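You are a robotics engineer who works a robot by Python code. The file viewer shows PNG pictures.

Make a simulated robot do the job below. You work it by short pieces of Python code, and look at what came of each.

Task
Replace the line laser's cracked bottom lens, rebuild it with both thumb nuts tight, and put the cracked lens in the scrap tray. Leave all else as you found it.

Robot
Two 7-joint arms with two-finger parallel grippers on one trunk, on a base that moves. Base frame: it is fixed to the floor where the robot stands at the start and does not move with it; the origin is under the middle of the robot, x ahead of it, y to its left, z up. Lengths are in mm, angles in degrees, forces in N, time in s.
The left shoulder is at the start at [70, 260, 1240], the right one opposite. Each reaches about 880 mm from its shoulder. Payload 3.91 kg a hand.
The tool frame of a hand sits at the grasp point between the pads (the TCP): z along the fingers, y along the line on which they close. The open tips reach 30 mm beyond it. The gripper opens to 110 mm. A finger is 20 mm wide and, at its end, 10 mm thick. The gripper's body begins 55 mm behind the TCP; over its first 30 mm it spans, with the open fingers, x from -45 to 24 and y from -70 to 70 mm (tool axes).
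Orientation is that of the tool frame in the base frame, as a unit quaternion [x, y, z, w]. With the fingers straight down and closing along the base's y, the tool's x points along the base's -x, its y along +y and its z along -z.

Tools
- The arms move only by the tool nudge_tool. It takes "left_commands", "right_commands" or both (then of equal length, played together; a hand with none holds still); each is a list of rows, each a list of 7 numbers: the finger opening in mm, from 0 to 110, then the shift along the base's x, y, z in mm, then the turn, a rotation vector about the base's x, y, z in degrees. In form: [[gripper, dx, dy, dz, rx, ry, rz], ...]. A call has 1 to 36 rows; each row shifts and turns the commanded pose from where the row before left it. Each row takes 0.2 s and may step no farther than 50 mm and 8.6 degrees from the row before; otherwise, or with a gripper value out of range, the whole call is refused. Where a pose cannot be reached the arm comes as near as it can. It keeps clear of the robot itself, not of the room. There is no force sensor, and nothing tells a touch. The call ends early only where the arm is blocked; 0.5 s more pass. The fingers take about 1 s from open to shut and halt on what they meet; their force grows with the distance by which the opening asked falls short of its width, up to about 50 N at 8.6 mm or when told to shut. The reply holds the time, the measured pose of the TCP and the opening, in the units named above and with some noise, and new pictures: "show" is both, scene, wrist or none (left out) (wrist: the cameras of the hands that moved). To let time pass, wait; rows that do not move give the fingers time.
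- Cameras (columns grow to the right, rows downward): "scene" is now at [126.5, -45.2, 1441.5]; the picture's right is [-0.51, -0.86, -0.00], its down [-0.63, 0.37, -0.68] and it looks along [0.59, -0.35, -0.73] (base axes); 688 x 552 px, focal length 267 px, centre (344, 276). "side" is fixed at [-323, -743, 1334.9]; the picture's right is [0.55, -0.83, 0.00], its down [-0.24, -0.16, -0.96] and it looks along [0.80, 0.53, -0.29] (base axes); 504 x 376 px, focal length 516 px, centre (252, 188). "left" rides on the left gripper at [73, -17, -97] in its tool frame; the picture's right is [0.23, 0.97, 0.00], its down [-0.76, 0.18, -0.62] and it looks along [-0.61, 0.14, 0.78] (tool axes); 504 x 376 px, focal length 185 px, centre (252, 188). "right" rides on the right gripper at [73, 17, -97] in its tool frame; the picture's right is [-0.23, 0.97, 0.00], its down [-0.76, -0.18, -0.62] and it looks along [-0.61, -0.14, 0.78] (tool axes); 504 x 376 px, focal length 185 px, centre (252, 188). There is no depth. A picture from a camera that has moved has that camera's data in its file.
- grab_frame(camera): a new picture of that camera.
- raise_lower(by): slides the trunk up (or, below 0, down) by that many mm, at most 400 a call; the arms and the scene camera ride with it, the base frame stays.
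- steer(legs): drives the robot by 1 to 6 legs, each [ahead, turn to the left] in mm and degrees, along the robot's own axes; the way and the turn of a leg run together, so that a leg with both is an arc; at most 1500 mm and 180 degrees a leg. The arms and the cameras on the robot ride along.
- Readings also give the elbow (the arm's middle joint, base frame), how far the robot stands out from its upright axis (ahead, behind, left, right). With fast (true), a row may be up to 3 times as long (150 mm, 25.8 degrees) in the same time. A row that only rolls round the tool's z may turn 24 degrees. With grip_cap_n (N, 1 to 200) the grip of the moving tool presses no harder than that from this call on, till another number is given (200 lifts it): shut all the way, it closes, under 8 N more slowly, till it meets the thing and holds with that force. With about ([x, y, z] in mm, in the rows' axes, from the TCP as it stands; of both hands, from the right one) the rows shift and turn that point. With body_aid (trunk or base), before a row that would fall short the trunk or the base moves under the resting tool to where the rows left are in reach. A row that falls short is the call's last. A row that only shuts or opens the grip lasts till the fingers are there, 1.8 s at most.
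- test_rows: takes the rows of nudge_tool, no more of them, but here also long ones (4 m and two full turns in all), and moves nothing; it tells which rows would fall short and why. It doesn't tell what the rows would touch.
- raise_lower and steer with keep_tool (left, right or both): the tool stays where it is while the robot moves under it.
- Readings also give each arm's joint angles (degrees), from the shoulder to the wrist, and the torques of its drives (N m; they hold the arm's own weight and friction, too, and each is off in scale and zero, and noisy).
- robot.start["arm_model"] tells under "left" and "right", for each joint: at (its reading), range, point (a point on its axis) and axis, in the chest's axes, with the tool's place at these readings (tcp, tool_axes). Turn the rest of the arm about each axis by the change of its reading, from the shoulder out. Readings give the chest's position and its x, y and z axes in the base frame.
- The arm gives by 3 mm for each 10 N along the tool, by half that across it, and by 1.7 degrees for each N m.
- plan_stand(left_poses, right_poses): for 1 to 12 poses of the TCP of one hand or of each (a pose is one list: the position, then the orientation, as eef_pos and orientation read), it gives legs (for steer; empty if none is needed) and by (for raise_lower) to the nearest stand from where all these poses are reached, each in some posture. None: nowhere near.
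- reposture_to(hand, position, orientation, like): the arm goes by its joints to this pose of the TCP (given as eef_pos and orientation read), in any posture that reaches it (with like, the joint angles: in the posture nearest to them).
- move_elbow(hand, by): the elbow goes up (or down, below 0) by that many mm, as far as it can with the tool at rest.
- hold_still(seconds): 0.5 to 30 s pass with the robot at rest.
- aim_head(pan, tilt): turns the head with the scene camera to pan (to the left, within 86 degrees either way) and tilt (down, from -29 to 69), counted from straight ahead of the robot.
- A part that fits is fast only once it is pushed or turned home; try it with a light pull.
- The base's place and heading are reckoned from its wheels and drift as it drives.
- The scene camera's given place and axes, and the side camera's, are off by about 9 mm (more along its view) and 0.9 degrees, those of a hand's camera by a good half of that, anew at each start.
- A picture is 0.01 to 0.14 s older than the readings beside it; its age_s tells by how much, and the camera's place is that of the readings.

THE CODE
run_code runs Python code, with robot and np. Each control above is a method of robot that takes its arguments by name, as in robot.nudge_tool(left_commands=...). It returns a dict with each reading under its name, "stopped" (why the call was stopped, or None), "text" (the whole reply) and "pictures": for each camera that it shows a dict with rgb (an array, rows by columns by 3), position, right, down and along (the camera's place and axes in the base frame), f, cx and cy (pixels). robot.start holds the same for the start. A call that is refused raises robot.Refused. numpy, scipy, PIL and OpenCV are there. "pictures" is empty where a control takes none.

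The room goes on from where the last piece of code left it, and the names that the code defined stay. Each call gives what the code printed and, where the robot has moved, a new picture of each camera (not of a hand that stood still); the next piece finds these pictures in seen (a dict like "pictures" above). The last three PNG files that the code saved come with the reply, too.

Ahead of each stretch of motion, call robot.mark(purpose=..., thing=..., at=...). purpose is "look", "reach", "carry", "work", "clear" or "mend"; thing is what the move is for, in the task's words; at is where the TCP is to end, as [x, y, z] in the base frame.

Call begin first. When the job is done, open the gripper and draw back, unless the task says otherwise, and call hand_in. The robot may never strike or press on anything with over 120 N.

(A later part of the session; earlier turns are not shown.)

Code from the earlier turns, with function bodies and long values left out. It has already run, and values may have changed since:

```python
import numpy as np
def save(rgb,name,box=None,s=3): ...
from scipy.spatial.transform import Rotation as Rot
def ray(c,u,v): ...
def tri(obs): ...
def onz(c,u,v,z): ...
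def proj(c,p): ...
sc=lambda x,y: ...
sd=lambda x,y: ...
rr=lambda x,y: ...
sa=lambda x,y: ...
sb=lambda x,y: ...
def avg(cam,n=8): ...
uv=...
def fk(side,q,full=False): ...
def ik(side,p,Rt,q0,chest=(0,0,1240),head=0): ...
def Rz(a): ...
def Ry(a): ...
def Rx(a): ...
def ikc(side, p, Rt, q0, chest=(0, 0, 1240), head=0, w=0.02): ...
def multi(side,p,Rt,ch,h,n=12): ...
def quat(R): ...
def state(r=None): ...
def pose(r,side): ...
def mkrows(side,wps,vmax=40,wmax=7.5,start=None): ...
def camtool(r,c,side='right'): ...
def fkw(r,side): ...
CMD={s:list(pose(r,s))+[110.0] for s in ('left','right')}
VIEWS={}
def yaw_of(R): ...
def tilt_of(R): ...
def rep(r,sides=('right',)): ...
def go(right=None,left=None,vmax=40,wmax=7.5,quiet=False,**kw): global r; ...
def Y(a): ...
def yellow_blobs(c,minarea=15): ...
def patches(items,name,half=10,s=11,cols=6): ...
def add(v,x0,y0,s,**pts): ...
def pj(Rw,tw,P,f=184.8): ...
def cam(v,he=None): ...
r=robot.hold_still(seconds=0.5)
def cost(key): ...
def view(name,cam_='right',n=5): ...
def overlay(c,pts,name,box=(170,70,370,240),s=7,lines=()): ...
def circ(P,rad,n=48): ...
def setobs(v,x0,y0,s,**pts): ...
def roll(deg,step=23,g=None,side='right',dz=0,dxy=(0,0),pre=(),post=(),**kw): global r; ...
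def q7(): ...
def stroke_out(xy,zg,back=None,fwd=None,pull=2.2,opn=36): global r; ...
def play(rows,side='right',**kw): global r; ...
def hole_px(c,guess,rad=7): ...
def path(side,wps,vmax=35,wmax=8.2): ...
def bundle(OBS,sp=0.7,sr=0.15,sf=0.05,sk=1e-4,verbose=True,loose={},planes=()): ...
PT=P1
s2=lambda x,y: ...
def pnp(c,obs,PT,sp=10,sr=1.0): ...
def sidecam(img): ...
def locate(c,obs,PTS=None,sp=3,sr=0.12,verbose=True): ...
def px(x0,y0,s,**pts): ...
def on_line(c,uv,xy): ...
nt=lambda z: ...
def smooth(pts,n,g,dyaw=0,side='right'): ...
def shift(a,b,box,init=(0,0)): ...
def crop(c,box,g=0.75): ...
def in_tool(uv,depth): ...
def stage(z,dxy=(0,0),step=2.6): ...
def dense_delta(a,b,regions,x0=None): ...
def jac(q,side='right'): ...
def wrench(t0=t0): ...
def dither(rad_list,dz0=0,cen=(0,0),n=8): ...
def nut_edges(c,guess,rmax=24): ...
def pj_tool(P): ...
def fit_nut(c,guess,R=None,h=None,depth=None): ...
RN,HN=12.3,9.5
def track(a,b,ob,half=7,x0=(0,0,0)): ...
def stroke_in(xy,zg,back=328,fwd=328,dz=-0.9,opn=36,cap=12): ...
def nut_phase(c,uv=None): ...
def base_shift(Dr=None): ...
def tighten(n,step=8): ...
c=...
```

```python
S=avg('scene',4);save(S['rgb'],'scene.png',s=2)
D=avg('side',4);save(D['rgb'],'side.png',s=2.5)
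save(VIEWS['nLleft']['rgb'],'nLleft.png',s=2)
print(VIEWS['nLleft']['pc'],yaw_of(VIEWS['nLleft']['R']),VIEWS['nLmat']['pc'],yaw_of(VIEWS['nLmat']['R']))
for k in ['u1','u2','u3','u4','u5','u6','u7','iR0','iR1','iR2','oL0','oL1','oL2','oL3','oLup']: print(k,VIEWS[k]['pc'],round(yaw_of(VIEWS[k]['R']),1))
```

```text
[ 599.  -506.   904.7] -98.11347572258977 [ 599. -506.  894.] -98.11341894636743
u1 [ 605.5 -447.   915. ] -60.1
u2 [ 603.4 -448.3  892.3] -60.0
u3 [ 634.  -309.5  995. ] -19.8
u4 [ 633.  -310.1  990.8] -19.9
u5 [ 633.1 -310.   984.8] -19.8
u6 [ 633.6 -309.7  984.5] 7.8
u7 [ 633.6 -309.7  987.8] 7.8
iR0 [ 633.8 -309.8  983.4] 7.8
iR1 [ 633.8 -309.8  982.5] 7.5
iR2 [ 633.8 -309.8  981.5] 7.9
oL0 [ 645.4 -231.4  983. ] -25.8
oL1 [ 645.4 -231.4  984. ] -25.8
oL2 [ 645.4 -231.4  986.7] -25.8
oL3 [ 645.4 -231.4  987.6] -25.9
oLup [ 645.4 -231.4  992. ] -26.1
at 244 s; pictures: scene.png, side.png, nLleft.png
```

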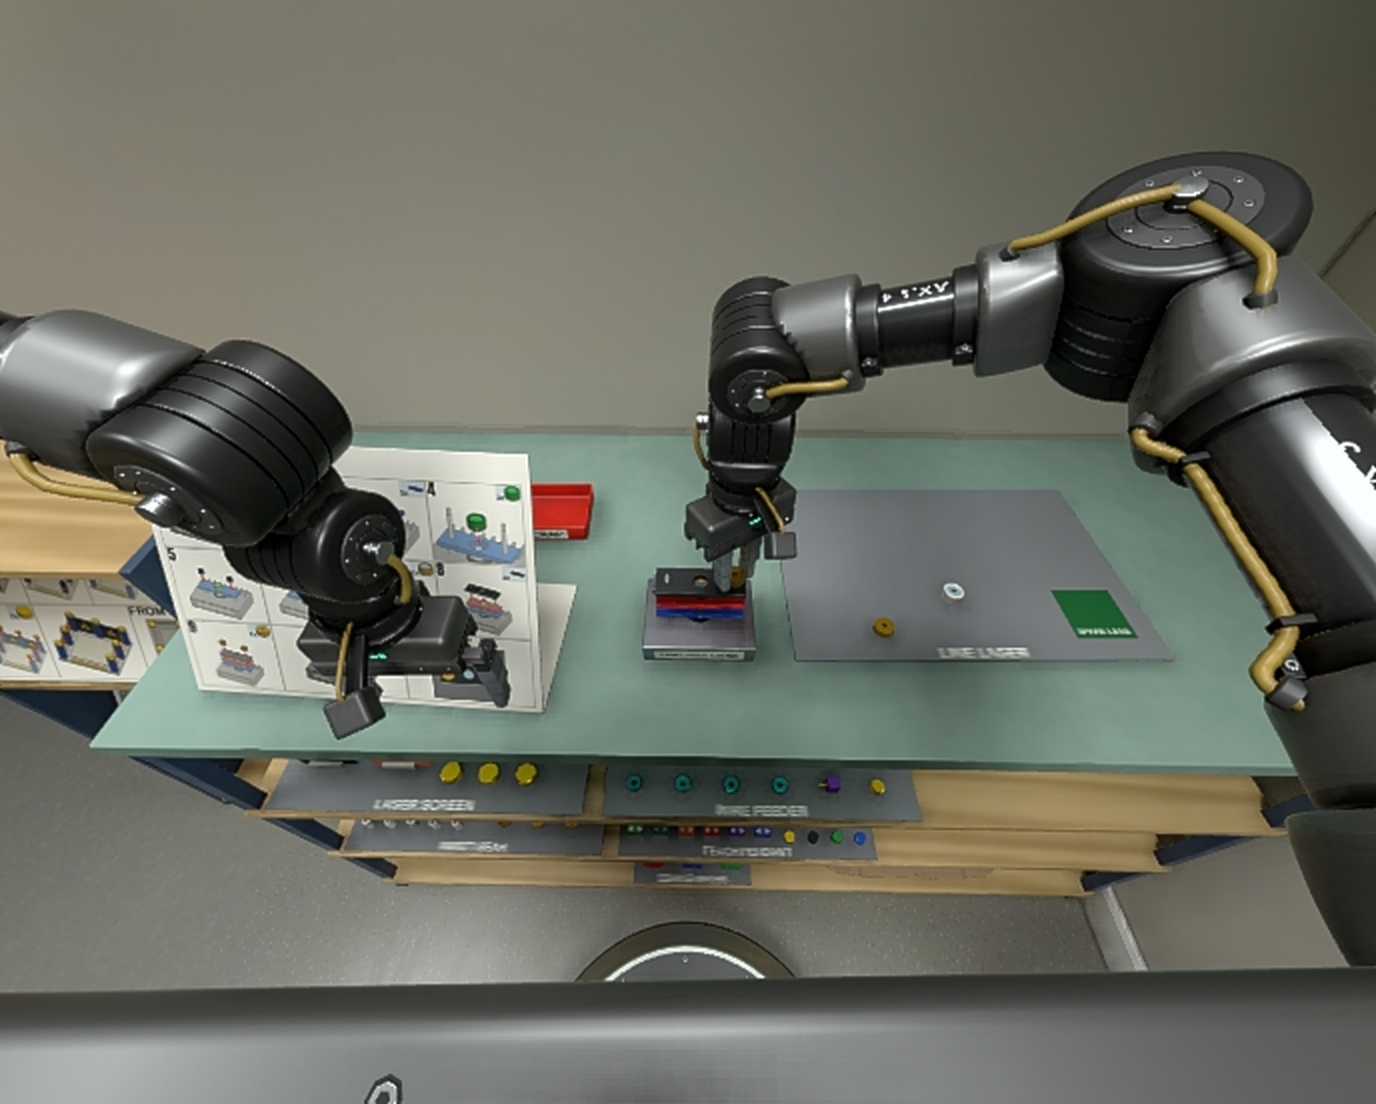

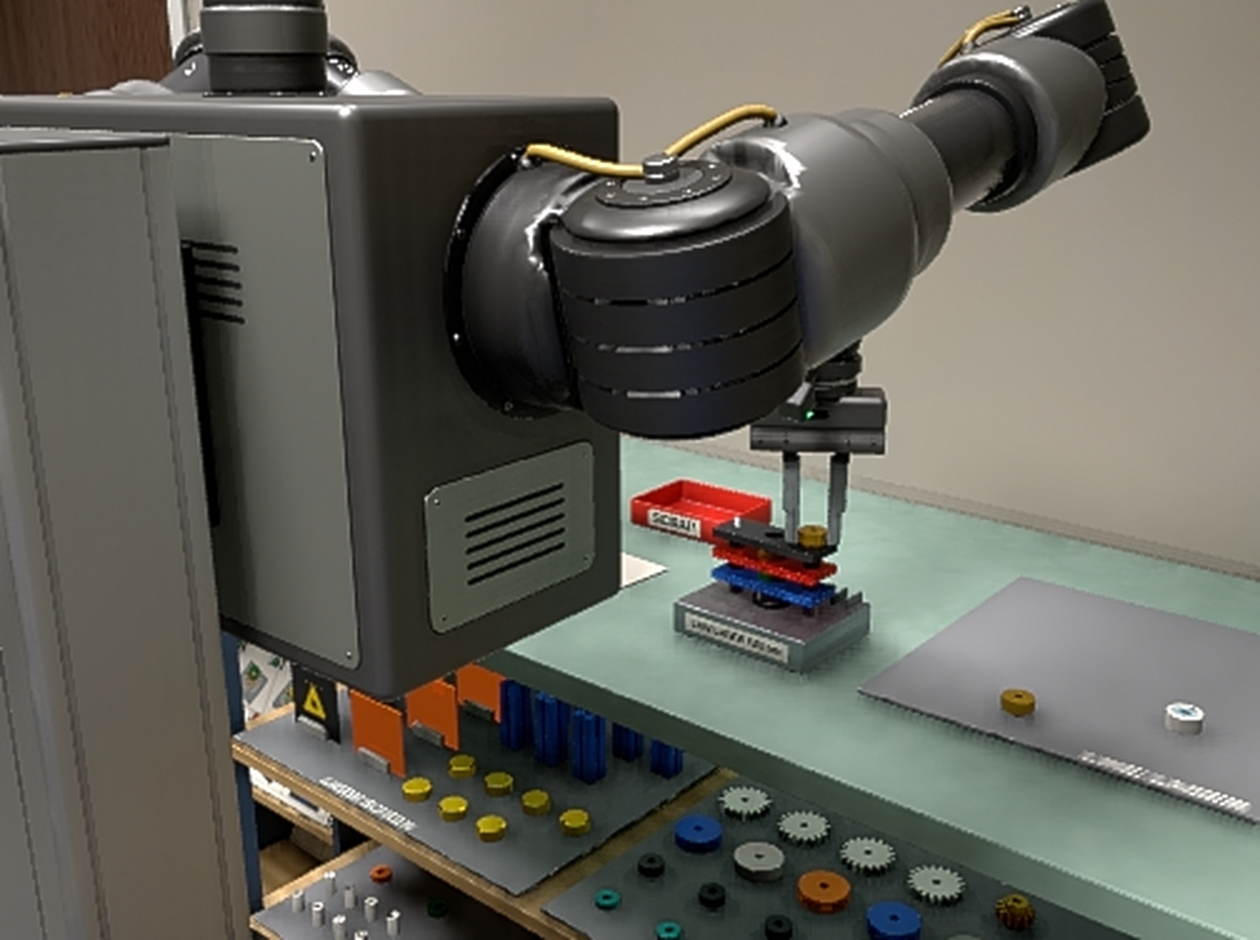

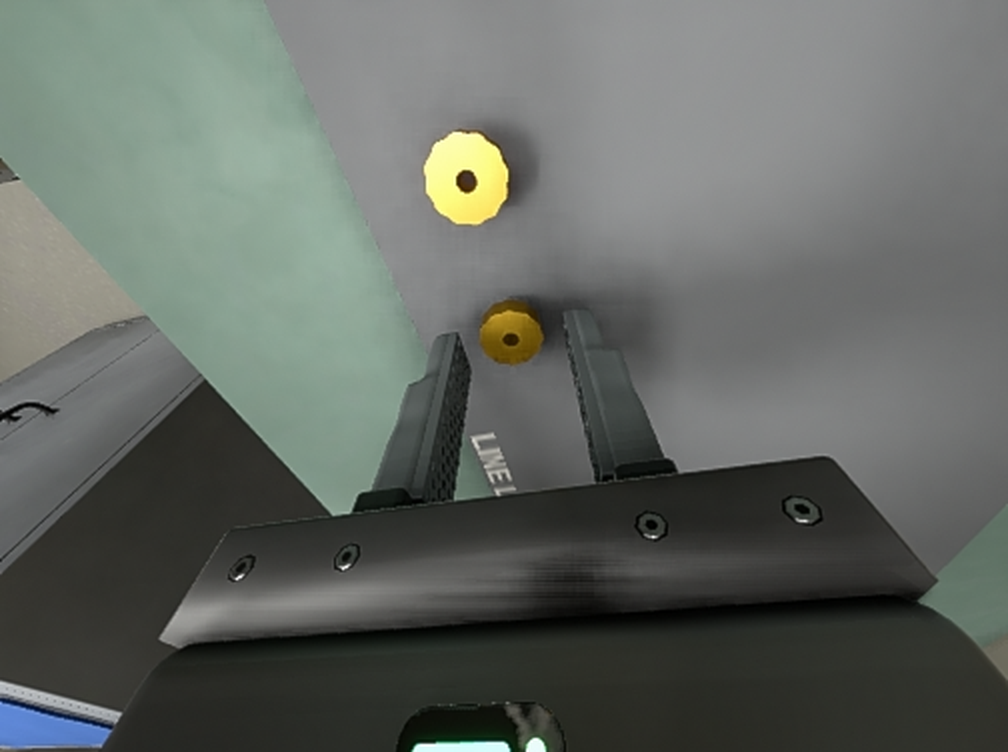

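```python
for k in ['nRmat','nRmat2','u2','u3','nLmat','oLup']:
    c=VIEWS[k];print(k,c['pc'],round(yaw_of(c['R']),1),c['w'],hole_px(c,(257,178)),nut_phase(c))
rows=[[40,0,0,0,0,0,0]]+smooth([(633.8,-309.8,1005),(633.8,-309.8,1022),(612,-430,1010),(597.8,-505.7,960),(597.8,-505.7,915)],32,40,dyaw=267)
P=CMD['right'][0]+np.cumsum(np.array(rows)[:,1:4],0);print(P.round(0))
print(robot.test_rows(right_commands=[[float(x) for x in w] for w in rows])['text'])
```

```text
nRmat [ 608.  -448.   889.5] 174.0 24.5 [256.9 177.6] (12.9, 0.28)
nRmat2 [ 608.  -448.   887.5] 173.9 24.5 [256.9 177.5] (12.2, 0.26)
u2 [ 603.4 -448.3  892.3] -60.0 35.8 [259.3 177.7] (9.0, 0.12)
u3 [ 634.  -309.5  995. ] -19.8 25.0 [257.3 177. ] (9.5, 0.15)
nLmat [ 599. -506.  894.] -98.1 24.8 [257.4 176.5] (7.6, 0.13)
oLup [ 645.4 -231.4  992. ] -26.1 24.8 [257.2 176.5] (5.2, 0.11)
[[ 634. -310.  981.]
 [ 634. -310.  984.]
 [ 634. -310.  988.]
 [ 634. -310.  992.]
 [ 634. -310.  998.]
 [ 634. -310. 1005.]
 [ 634. -310. 1013.]
 [ 633. -316. 1017.]
 [ 631. -325. 1018.]
 [ 629. -335. 1018.]
 [ 627. -345. 1018.]
 [ 625. -356. 1017.]
 [ 623. -368. 1016.]
 [ 621. -380. 1015.]
 [ 619. -392. 1013.]
 [ 617. -404. 1011.]
 [ 614. -416. 1008.]
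 [ 612. -428. 1004.]
 [ 610. -440. 1000.]
 [ 608. -451.  995.]
 [ 606. -462.  989.]
 [ 604. -471.  983.]
 [ 603. -480.  976.]
 [ 601. -488.  969.]
 [ 600. -495.  962.]
 [ 599. -500.  954.]
 [ 598. -504.  946.]
 [ 598. -505.  939.]
 [ 598. -506.  932.]
 [ 598. -506.  926.]
 [ 598. -506.  922.]
 [ 598. -506.  918.]
 [ 598. -506.  915.]]
every row is in reach
at 244 s; pictures: scene, side
```

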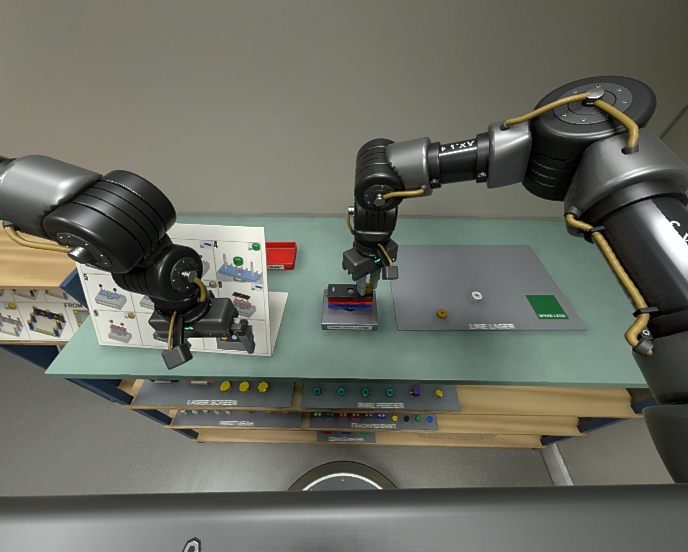

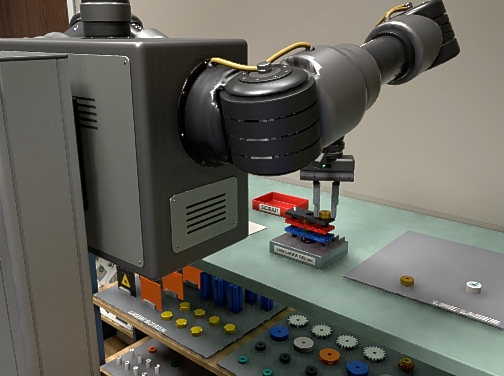

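```python
robot.mark(purpose='clear',thing='right thumb nut',at=[633.8,-309.8,1013])
play(rows[:1],grip_cap_n=20)
robot.mark(purpose='reach',thing='left thumb nut',at=[597.8,-505.7,892.3])
play(rows[1:])
c=view('a1',n=5)
save(c['rgb'],'a1.png',s=2)
uv0=proj(cam(c),np.array([597.8,-505.7,871.3]));print(uv0)
uv=hole_px(c,uv0);print(uv,onz(cam(c),uv,871.3),c['p'],c['pc'],c['pr'],c['pk'])
print(fit_nut(c,uv,RN,HN), in_tool(uv,c['p'][2]-871.3))
print(r['right_joint angles'])
```

```text
t=244.2 right p=[ 633.2 -309.2  979.9] d=[-0.6  0.6 -1.2] yaw=25.1 dyaw=[-0.1  0.1  0.1] w=40.1 q=[104.2, 6.1, -112.3, 91.7, -68.9, 13.5, 144.2] tq=[21.22, 0.75, 10.84, -2.93, -0.06, -0.15, -0.24] stop=None
t=251.1 right p=[ 597.7 -504.7  912.8] d=[-0.1  1.  -2.2] yaw=-68.2 dyaw=[-0.   0.2 -0.2] w=40.1 q=[102.6, 31.5, -124.5, 104.2, -60.6, 4.1, -137.5] tq=[20.52, -1.78, 10.12, -1.52, 0.01, -0.08, -0.23] stop=None
[257.2 163. ]
Traceback (most recent call last):
  File "code94", line 8, in <module>
    uv=hole_px(c,uv0);print(uv,onz(cam(c),uv,871.3),c['p'],c['pc'],c['pr'],c['pk'])
                               ~~~^^^^^^^^^^^^^^^^^
TypeError: onz() missing 1 required positional argument: 'z'
at 251 s; pictures: scene, right, side, a1.png
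```

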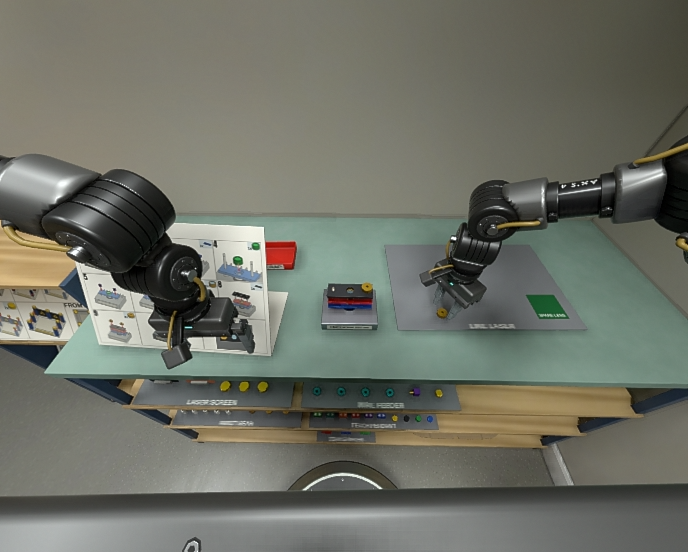

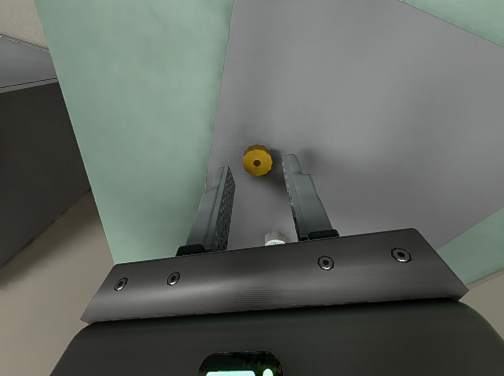

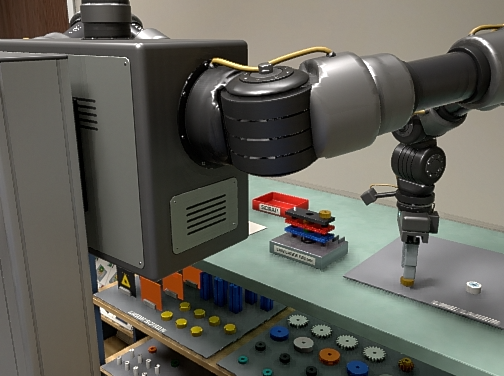

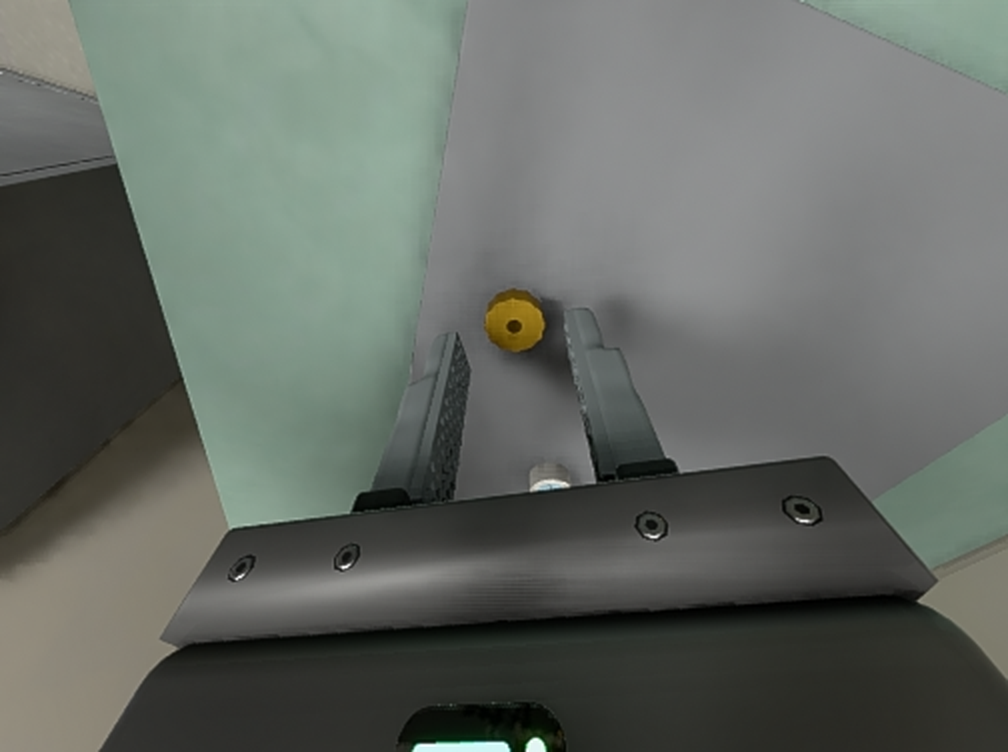

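```python
uv=hole_px(c,uv0);print(uv,onz(cam(c),uv[0],uv[1],871.3),c['p'],c['pc'],c['pr'],c['pk'])
with np.printoptions(precision=2):
    print(fit_nut(c,uv,RN,HN), in_tool(uv,c['p'][2]-871.3))
    for k in ['u1','u2','u3']:
        v=VIEWS[k];g=proj(cam(v),np.array([603.4,-448.3,871.3])) if k!='u3' else (257,178)
        u=hole_px(v,g);print(k,v['pc'],v['p'],u,fit_nut(v,u,RN,HN))
```

```text
[256.9 163.6] [ 597.6 -506.4  871.3] [ 597.9 -505.6  913.9] [ 597.8 -505.7  915. ] [ 597.7 -504.7  912.8] [ 598.3 -506.4  913.9]
(array([-1.36, -0.05, 43.75, 12.3 ,  9.5 ]), 72, np.float64(0.33680160414798965)) [-0.65 -0.47 42.6 ]
u1 [ 605.5 -447.   915. ] [ 606.32 -446.02  915.37] [254.19 163.54] (array([-1.03, -2.31, 44.95, 12.3 ,  9.5 ]), 72, np.float64(0.3245647045201397))
u2 [ 603.39 -448.25  892.3 ] [ 602.9  -447.67  892.76] [259.28 177.72] (array([-0.39,  1.53, 21.48, 12.3 ,  9.5 ]), 72, np.float64(0.3656328847591052))
u3 [ 634.  -309.5  995. ] [ 635.37 -309.51  994.73] [257.31 177.04] (array([-0.15, -0.13, 23.53, 12.3 ,  9.5 ]), 65, np.float64(0.34621476447347543))
at 251 s; pictures: none, as the robot has not moved
```

```python
d=c['R']@np.array([-1.2,-0.3,0]);tg=np.array([597.8+d[0],-505.7+d[1],892.3]);print(tg)
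play(smooth([tg],4,36))
c=view('a2',n=6);uv=hole_px(c,(257,178))
with np.printoptions(precision=2):
    print(uv,fit_nut(c,uv,RN,HN),in_tool(uv,21),nut_phase(c))
save(crop(c,(190,120,330,240)),'a2.png',s=7)
```

```text
[ 598.  -506.9  892.3]
t=252.3 right p=[ 597.4 -506.4  893.3] d=[-0.6  0.5  1. ] yaw=-68.1 dyaw=[ 0.   0.4 -0.1] w=36.2 q=[100.1, 31.2, -125.1, 102.6, -59.2, 2.5, -138.6] tq=[20.23, -2.4, 10.01, -1.16, 0.08, -0.17, -0.28] stop=None
[257.48 176.51] (array([ 0.39,  0.49, 21.68, 12.3 ,  9.5 ]), 72, np.float64(0.4140909552316688)) [ 1.03  0.32 21.  ] (7.6, 0.11)
at 252 s; pictures: scene, right, side, a2.png
```

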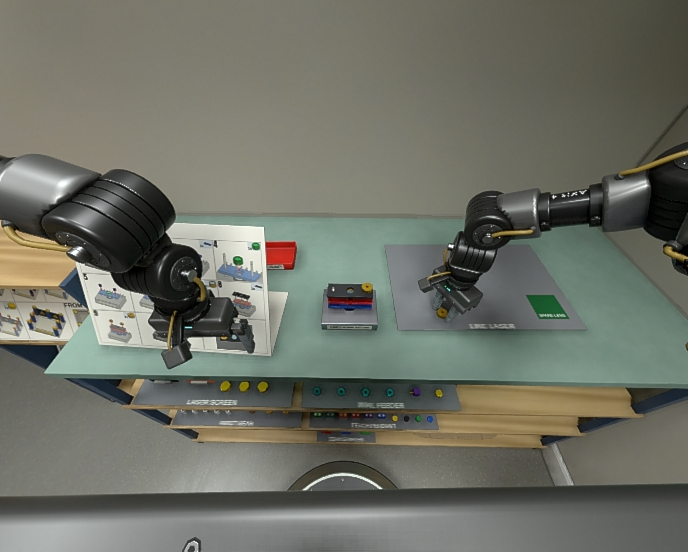

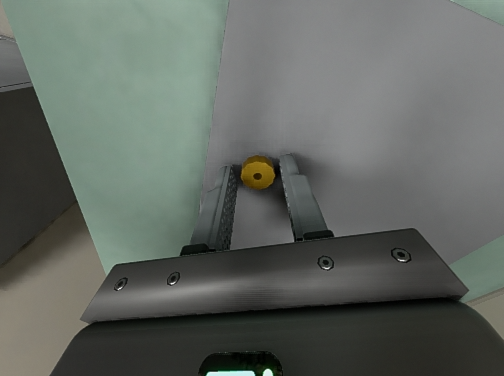

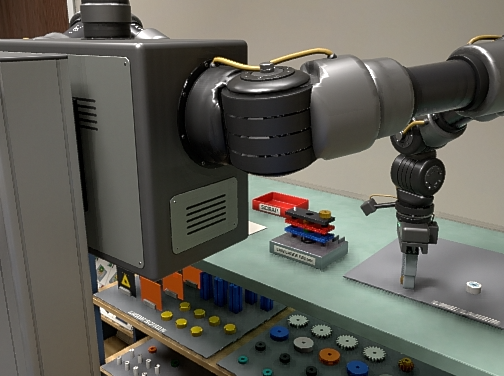

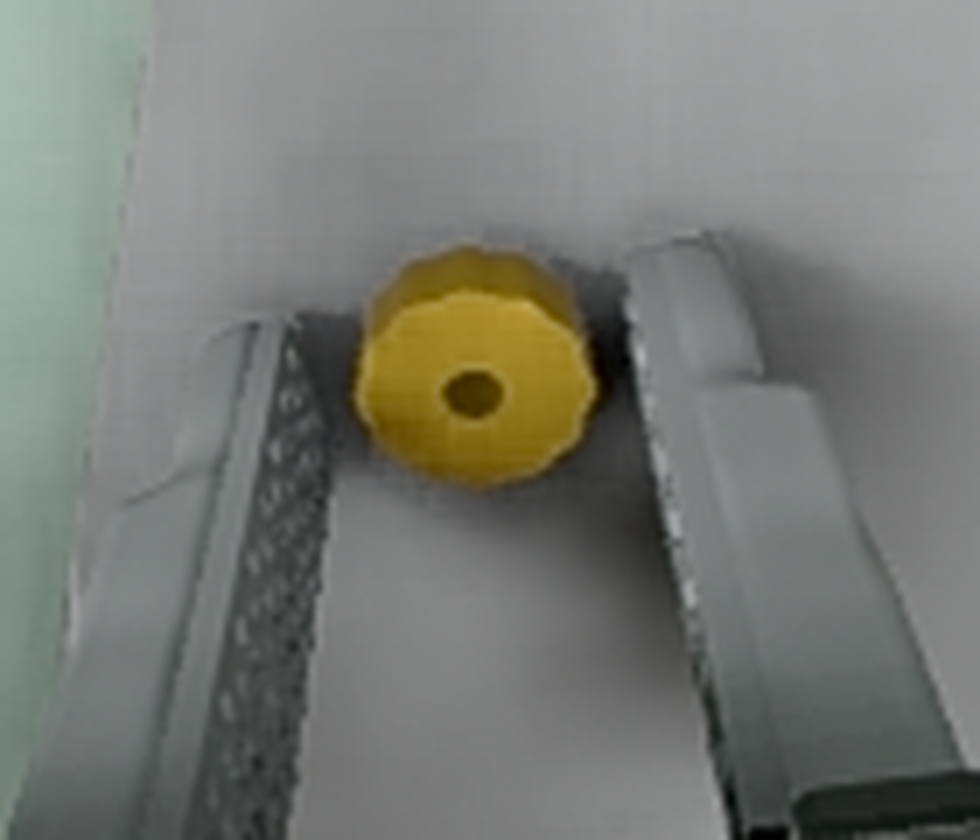

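```python
play([[0,0,0,0,0,0,0]],grip_cap_n=20)
assert 23.5<r['right_gripper_width']<25.6
c=view('a3',n=6);uv=hole_px(c,(257,178))
with np.printoptions(precision=2): print(uv,fit_nut(c,uv,RN,HN),in_tool(uv,21),nut_phase(c))
robot.mark(purpose='carry',thing='left thumb nut',at=[645.4,-231.6,984.8])
p0=CMD['right'][0]
rows=smooth([(p0[0],p0[1],940),(608,-450,1025),(640,-270,1030),(645.4,-231.6,1022),(645.4,-231.6,995)],18,0,dyaw=47)
P=p0+np.cumsum(np.array(rows)[:,1:4],0);print(P.round(0))
play(rows)
c=view('a4',n=8);uv=hole_px(c,(257,178))
with np.printoptions(precision=2): print(uv,fit_nut(c,uv,RN,HN),in_tool(uv,21),nut_phase(c))
c2=dict(c);c2['rgb']=crop(c,(0,0,504,376),0.65)
overlay(cam(c2),{k:PT[k] for k in ['bFR','bFL','bBR','bBL','kFR','kFL','kBR','kBL','nR','rL','mFL']},'a4.png',box=(170,70,370,240),s=7)
save(c2['rgb'],'a4raw.png',box=(170,70,370,240),s=7)
```

```text
t=253.5 right p=[ 597.5 -506.4  893.6] d=[-0.5  0.5  1.3] yaw=-68.1 dyaw=[-0.1 -0.1 -0.1] w=24.8 q=[100.1, 31.3, -125.1, 103.0, -59.1, 1.9, -138.4] tq=[20.82, -2.57, 10.21, -1.38, 0.01, -0.06, -0.29] stop=None
[256.84 177.46] (array([-0.57, -0.29, 23.38, 12.3 ,  9.5 ]), 72, np.float64(0.4381733212367332)) [ 0.29 -0.33 21.  ] (5.5, 0.13)
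[[ 598. -507.  900.]
 [ 598. -507.  912.]
 [ 598. -505.  927.]
 [ 599. -499.  946.]
 [ 601. -489.  966.]
 [ 604. -474.  988.]
 [ 607. -454. 1006.]
 [ 612. -427. 1018.]
 [ 617. -398. 1024.]
 [ 623. -368. 1027.]
 [ 628. -339. 1028.]
 [ 633. -312. 1028.]
 [ 637. -286. 1028.]
 [ 641. -264. 1028.]
 [ 644. -244. 1024.]
 [ 645. -233. 1014.]
 [ 645. -232. 1003.]
 [ 645. -232.  995.]]
t=257.5 right p=[ 646.1 -229.9  995.7] d=[0.7 1.7 0.7] yaw=-21.1 dyaw=[-0.  -0.1 -0.1] w=24.8 q=[109.0, -7.0, -118.6, 81.9, -61.6, 22.8, -165.1] tq=[21.41, 3.14, 9.17, -4.6, 0.06, -0.02, -0.28] stop=None
[257.03 176.68] (array([-0.37, -0.43, 23.86, 12.3 ,  9.5 ]), 64, np.float64(0.3194768581879629)) [ 0.95 -0.04 21.  ] (7.2, 0.13)
at 257 s; pictures: scene, right, side, a4.png, a4raw.png
```

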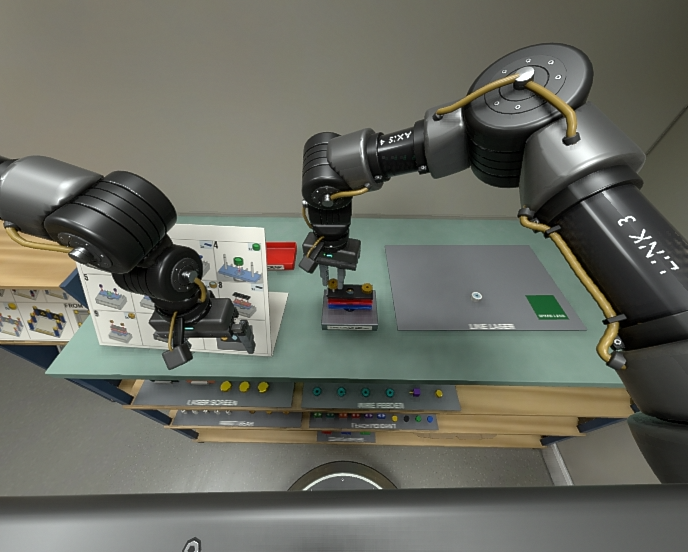

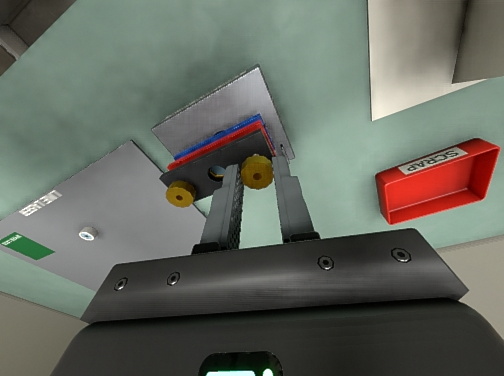

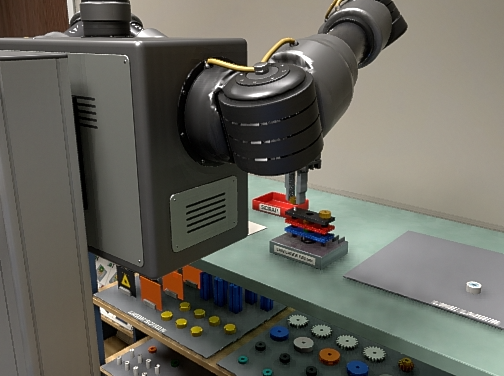

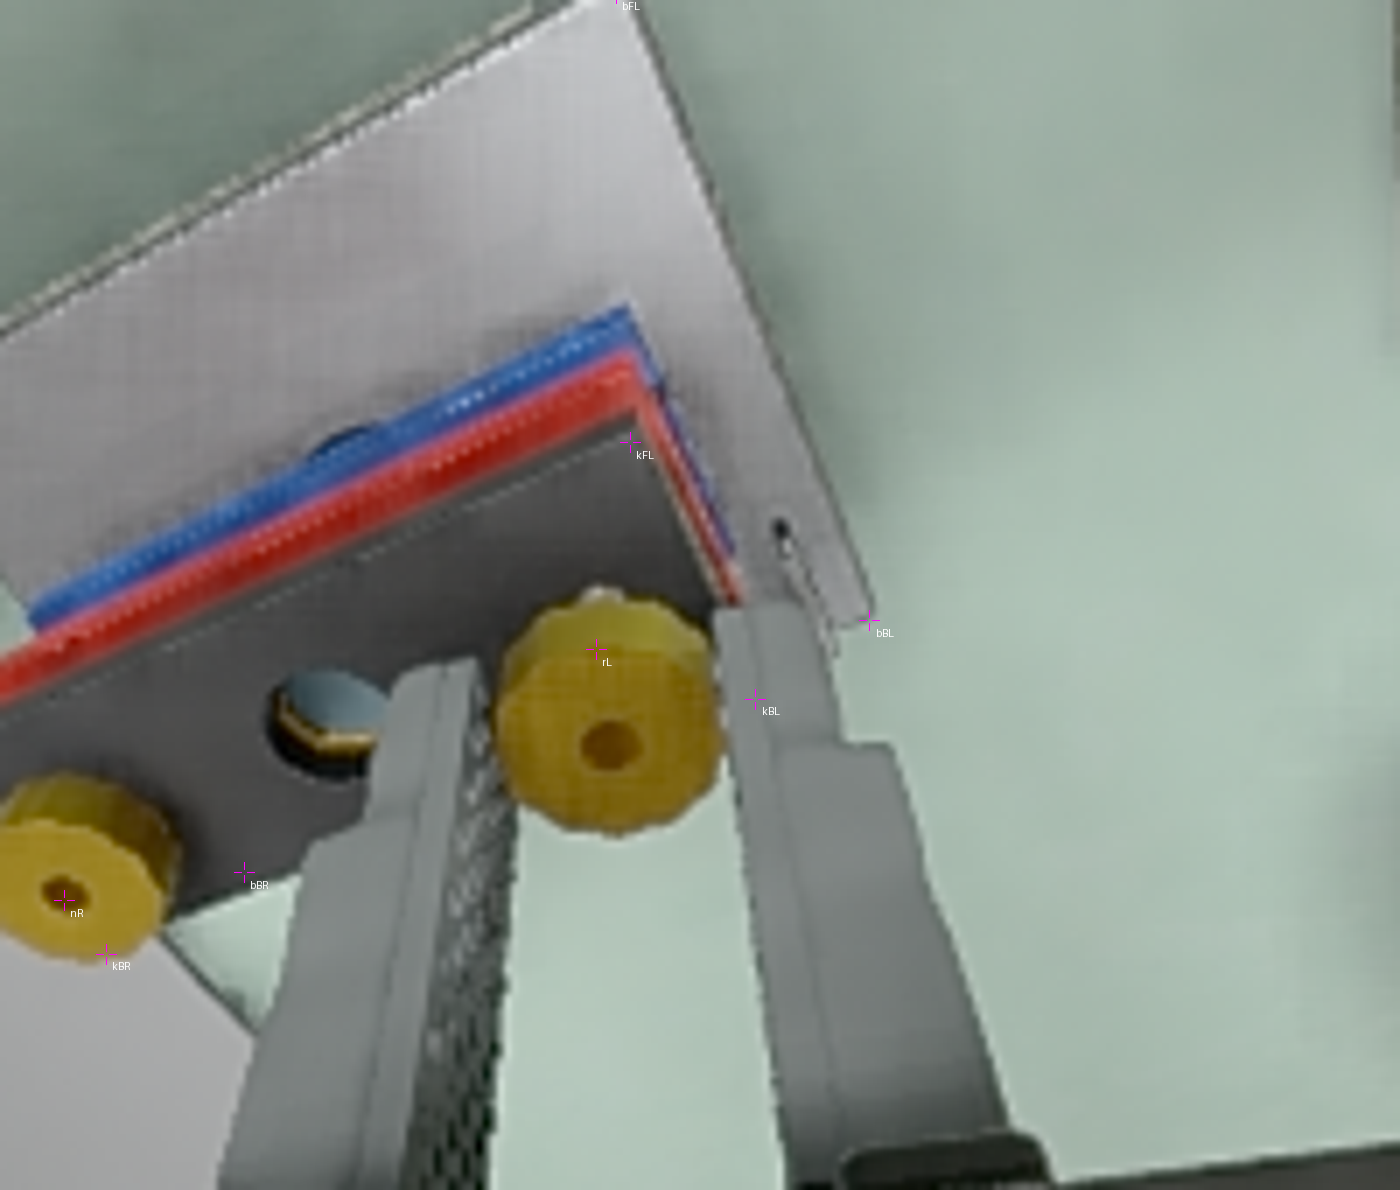

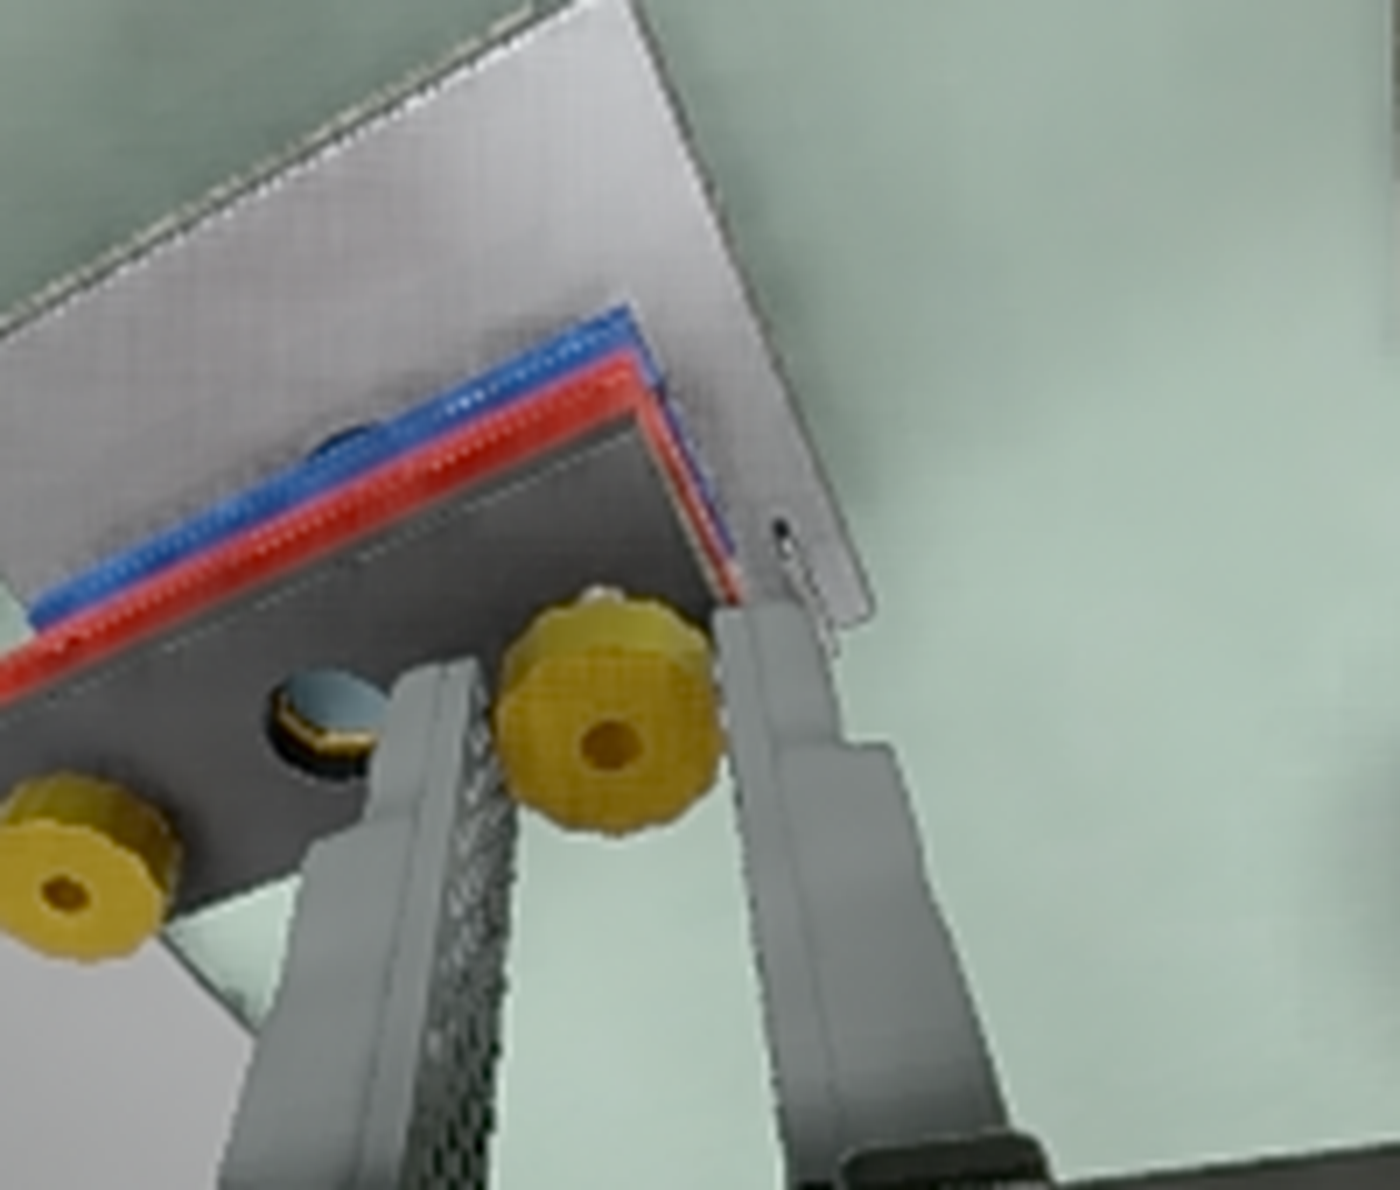

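```python
c2=dict(c);c2['rgb']=crop(c,(0,0,504,376),0.65)
overlay(cam(c2),{k:PT[k] for k in ['bFR','bFL','bBR','bBL','kFR','kFL','kBR','kBL','nR','rL','mFL']},'a4.png',box=(120,50,320,220),s=7)
v=VIEWS['oLup'];v2=dict(v);v2['rgb']=crop(v,(0,0,504,376),0.65)
overlay(cam(v2),{k:PT[k] for k in ['bFR','bFL','bBR','bBL','kFR','kFL','kBR','kBL','nR','rL','mFL']},'oLup.png',box=(120,50,320,220),s=7)
print(c['p'],c['pc'],c['pr'],c['pk']);print(v['p'],v['pc'],v['pr'],v['pk'])
```

```text
[ 645.9 -230.2  995.8] [ 645.4 -231.6  995. ] [ 646.1 -229.9  995.7] [ 646.1 -229.   996.6]
[ 643.5 -231.8  992.4] [ 645.4 -231.4  992. ] [ 642.7 -232.8  992.5] [ 642.4 -231.2  992.6]
at 257 s; pictures: a4.png, oLup.png
```

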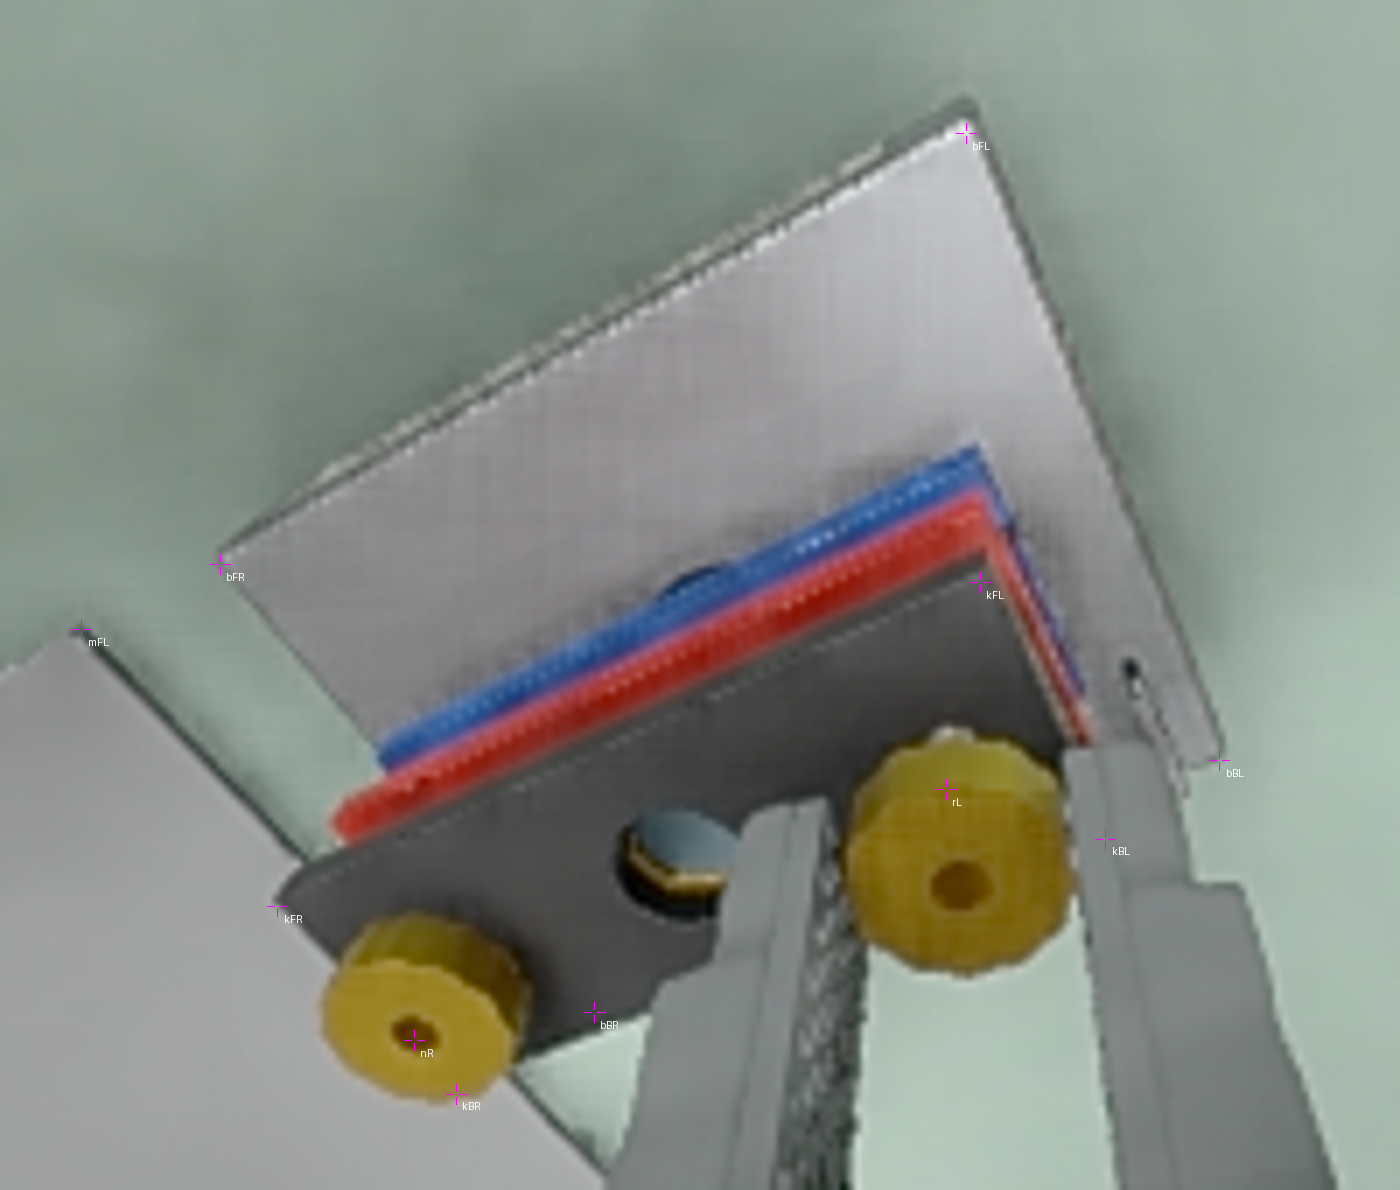

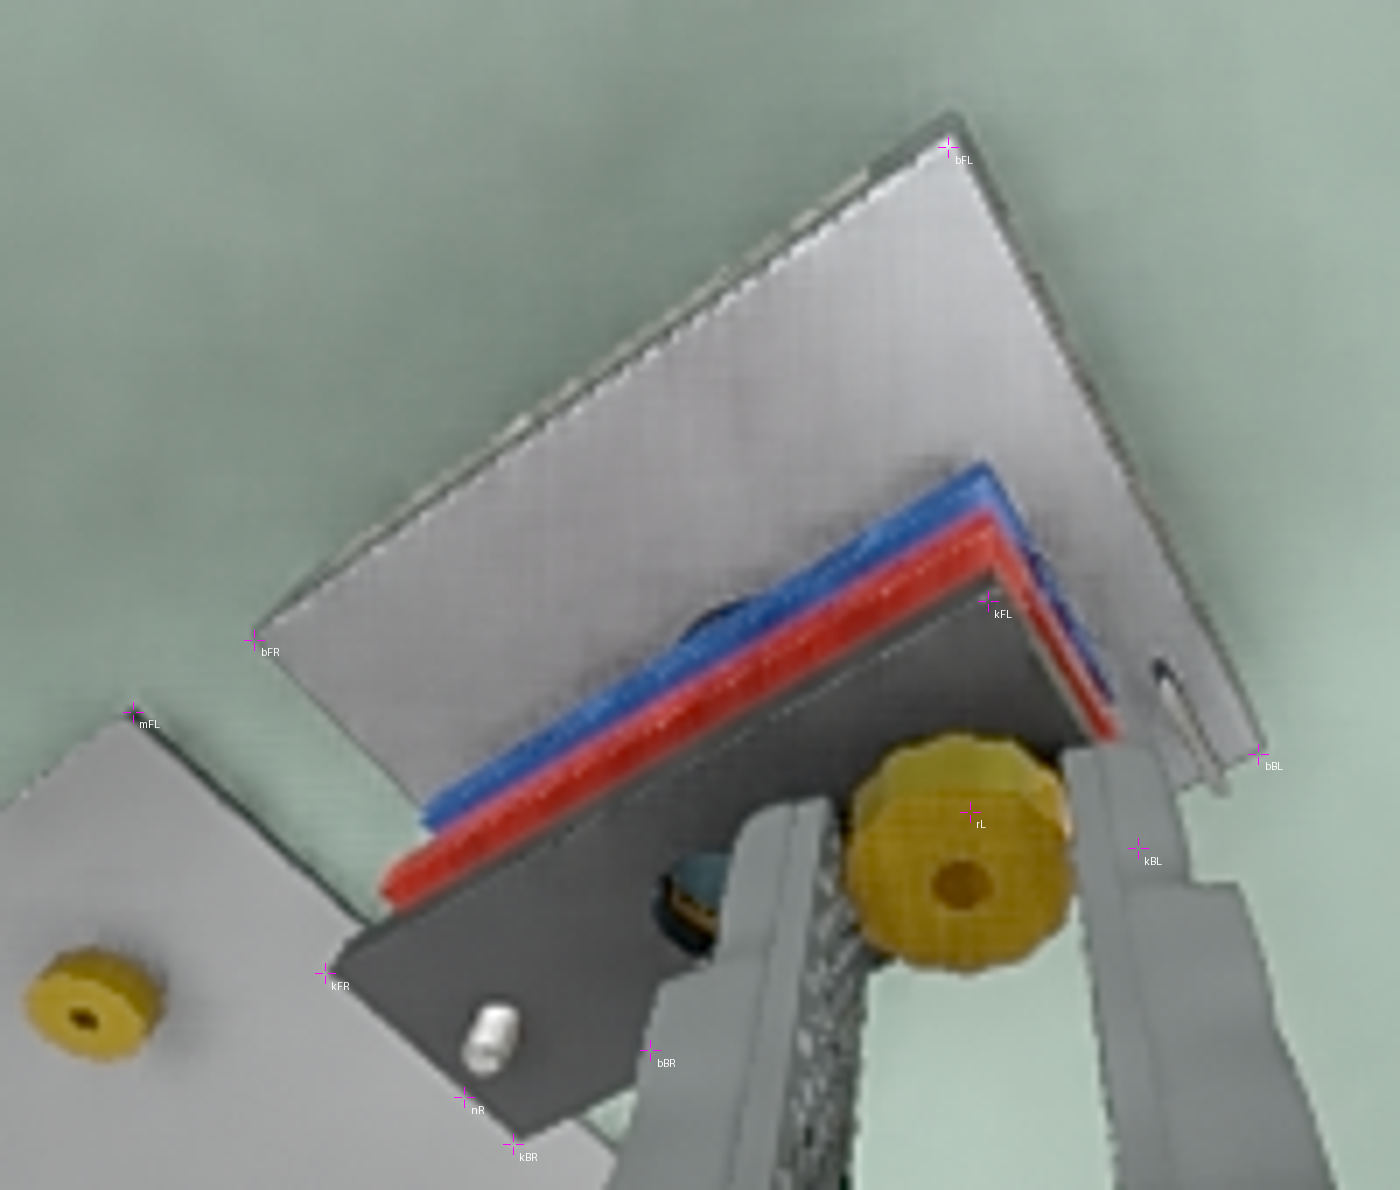

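```python
obA=px(120,50,7,bFR=(217,557),bFL=(972,122),bBL=(1228,757),kFL=(989,566),kFR=(274,899),nR=(415,1033))
dA=locate(c,obA)
obO=px(120,50,7,bFR=(251,635),bFL=(954,136),bBL=(1269,751),kFL=(997,592),kFR=(328,972),rR=(485,1057))
dO=locate(v,obO)
for nm,d_,cc in (('now',dA,c),('oLup',dO,v)):
    uv=hole_px(cc,(257,178));f=fit_nut(cc,uv,RN,HN)[0];e=in_tool(uv,21.8)
    with np.printoptions(precision=2): print(nm,'nut',d_['p']+d_['R']@e,d_['p']+d_['R']@f[:3],'post',PT['rL'],d_['R'].T@(PT['rL']-d_['p']))
# post foot seen just over the nut
uvp=np.array([120+951/7,50+727/7]);print(onz(cam(dA),uvp[0],uvp[1],945.8),PT['rL'][:2]+3.2*(dA['R'][:2,0]))
t0n=np.array(r['right_joint torques']);print(t0n)
```

```text
loc [ 647.   -231.91  994.89] true-cmd [ 1.6  -0.31 -0.11] rot [0.09 0.07 0.08] yaw -21.01 rms 0.27
loc [ 643.98 -233.48  991.41] true-cmd [-1.42 -2.08 -0.59] rot [ 0.02 -0.01 -0.1 ] yaw -26.22 rms 0.26
now nut [ 646.58 -231.88  973.09] [ 647.2  -232.41  971.03] post [ 645.28 -231.84  952.4 ] [ 1.64 -0.61 42.49]
oLup nut [ 643.46 -233.25  969.61] [ 643.53 -233.43  968.33] post [ 645.28 -231.84  952.4 ] [-0.44  2.04 39.01]
[ 642.3 -230.1  945.8] [ 642.3 -230.7]
[21.4  3.1  9.2 -4.6  0.1 -0.  -0.3]
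at 257 s; pictures: none, as the robot has not moved
```

```python
play(smooth([(644.1,-231.4,990)],3,0))
c5=view('a5',n=8)
ob5=track(c,c5,obA,x0=(-1.3,0.2,-5));print(ob5.keys())
d5=locate(c5,ob5)
uv=hole_px(c5,(257,178));e=in_tool(uv,21.8)
with np.printoptions(precision=2): print(uv,'nut',d5['p']+d5['R']@e,'post',PT['rL'])
t0n=np.array(r['right_joint torques'])
```

```text
t=258.3 right p=[ 642.9 -230.5  991.7] d=[-1.2  0.9  1.7] yaw=-21.1 dyaw=[-0.  -0.1 -0.1] w=24.8 q=[108.5, -6.9, -118.7, 82.4, -61.4, 22.0, -164.7] tq=[21.27, 3.94, 9.44, -3.98, 0.07, -0.17, -0.22] stop=None
dict_keys(['bFL', 'bBL', 'kFL', 'kFR', 'nR'])
loc [ 644.67 -232.22  989.89] true-cmd [ 0.57 -0.82 -0.11] rot [0.06 0.09 0.13] yaw -20.96 rms 0.28
[256.92 176.6 ] nut [ 644.14 -232.23  968.09] post [ 645.28 -231.84  952.4 ]
at 258 s; pictures: scene, right, side
```

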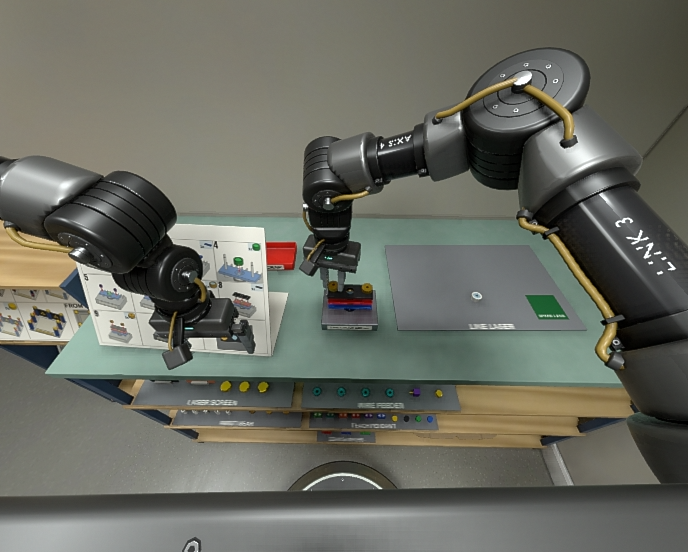

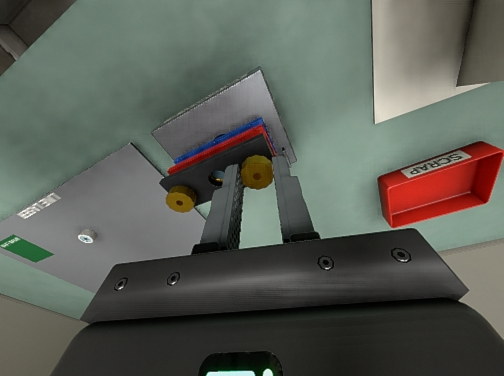

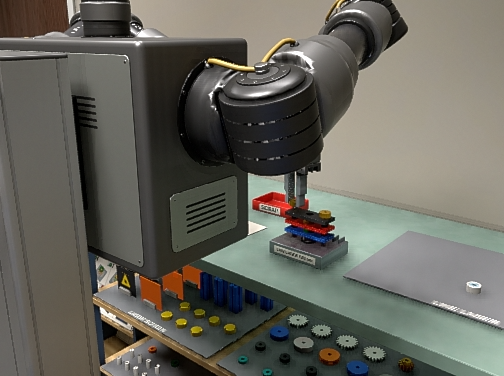

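```python
Dref=avg('side',6)
play(smooth([(644.7,-231.0,984.8)],4,0))
c6=view('a6',n=8)
ob6=track(c5,c6,ob5,x0=(0.5,0.4,-4));print(ob6.keys())
d6=locate(c6,ob6)
uv=hole_px(c6,(257,178));e=in_tool(uv,21.8)
with np.printoptions(precision=2): print(uv,'nut',d6['p']+d6['R']@e,'post',PT['rL'],nut_phase(c6))
wrench(t0n);print(base_shift())
save(crop(c6,(150,70,330,230),0.65),'a6.png',s=6)
```

```text
t=259.2 right p=[ 644.9 -229.   986.4] d=[0.2 2.  1.6] yaw=-21.2 dyaw=[-0.1  0.  -0.2] w=24.8 q=[108.0, -7.2, -119.0, 81.8, -61.2, 21.9, -164.9] tq=[19.99, 2.11, 8.74, -4.52, 0.2, -0.19, -0.32] stop=None
dict_keys(['bFL', 'bBL', 'kFR', 'nR'])
loc [ 645.56 -231.55  985.81] true-cmd [ 0.86 -0.55  1.01] rot [-0.01  0.04  0.15] yaw -21.06 rms 0.2
[256.88 176.61] nut [ 644.99 -231.66  964.01] post [ 645.28 -231.84  952.4 ] (5.1, 0.11)
wrench [-6.76 -5.92  4.09  1.58 -1.31 -0.1 ]
([-0.0, 0.01, 0.999], [-0.01, -0.02, 0.993], [-0.04, -0.03, 0.998])
at 259 s; pictures: scene, right, side, a6.png
```

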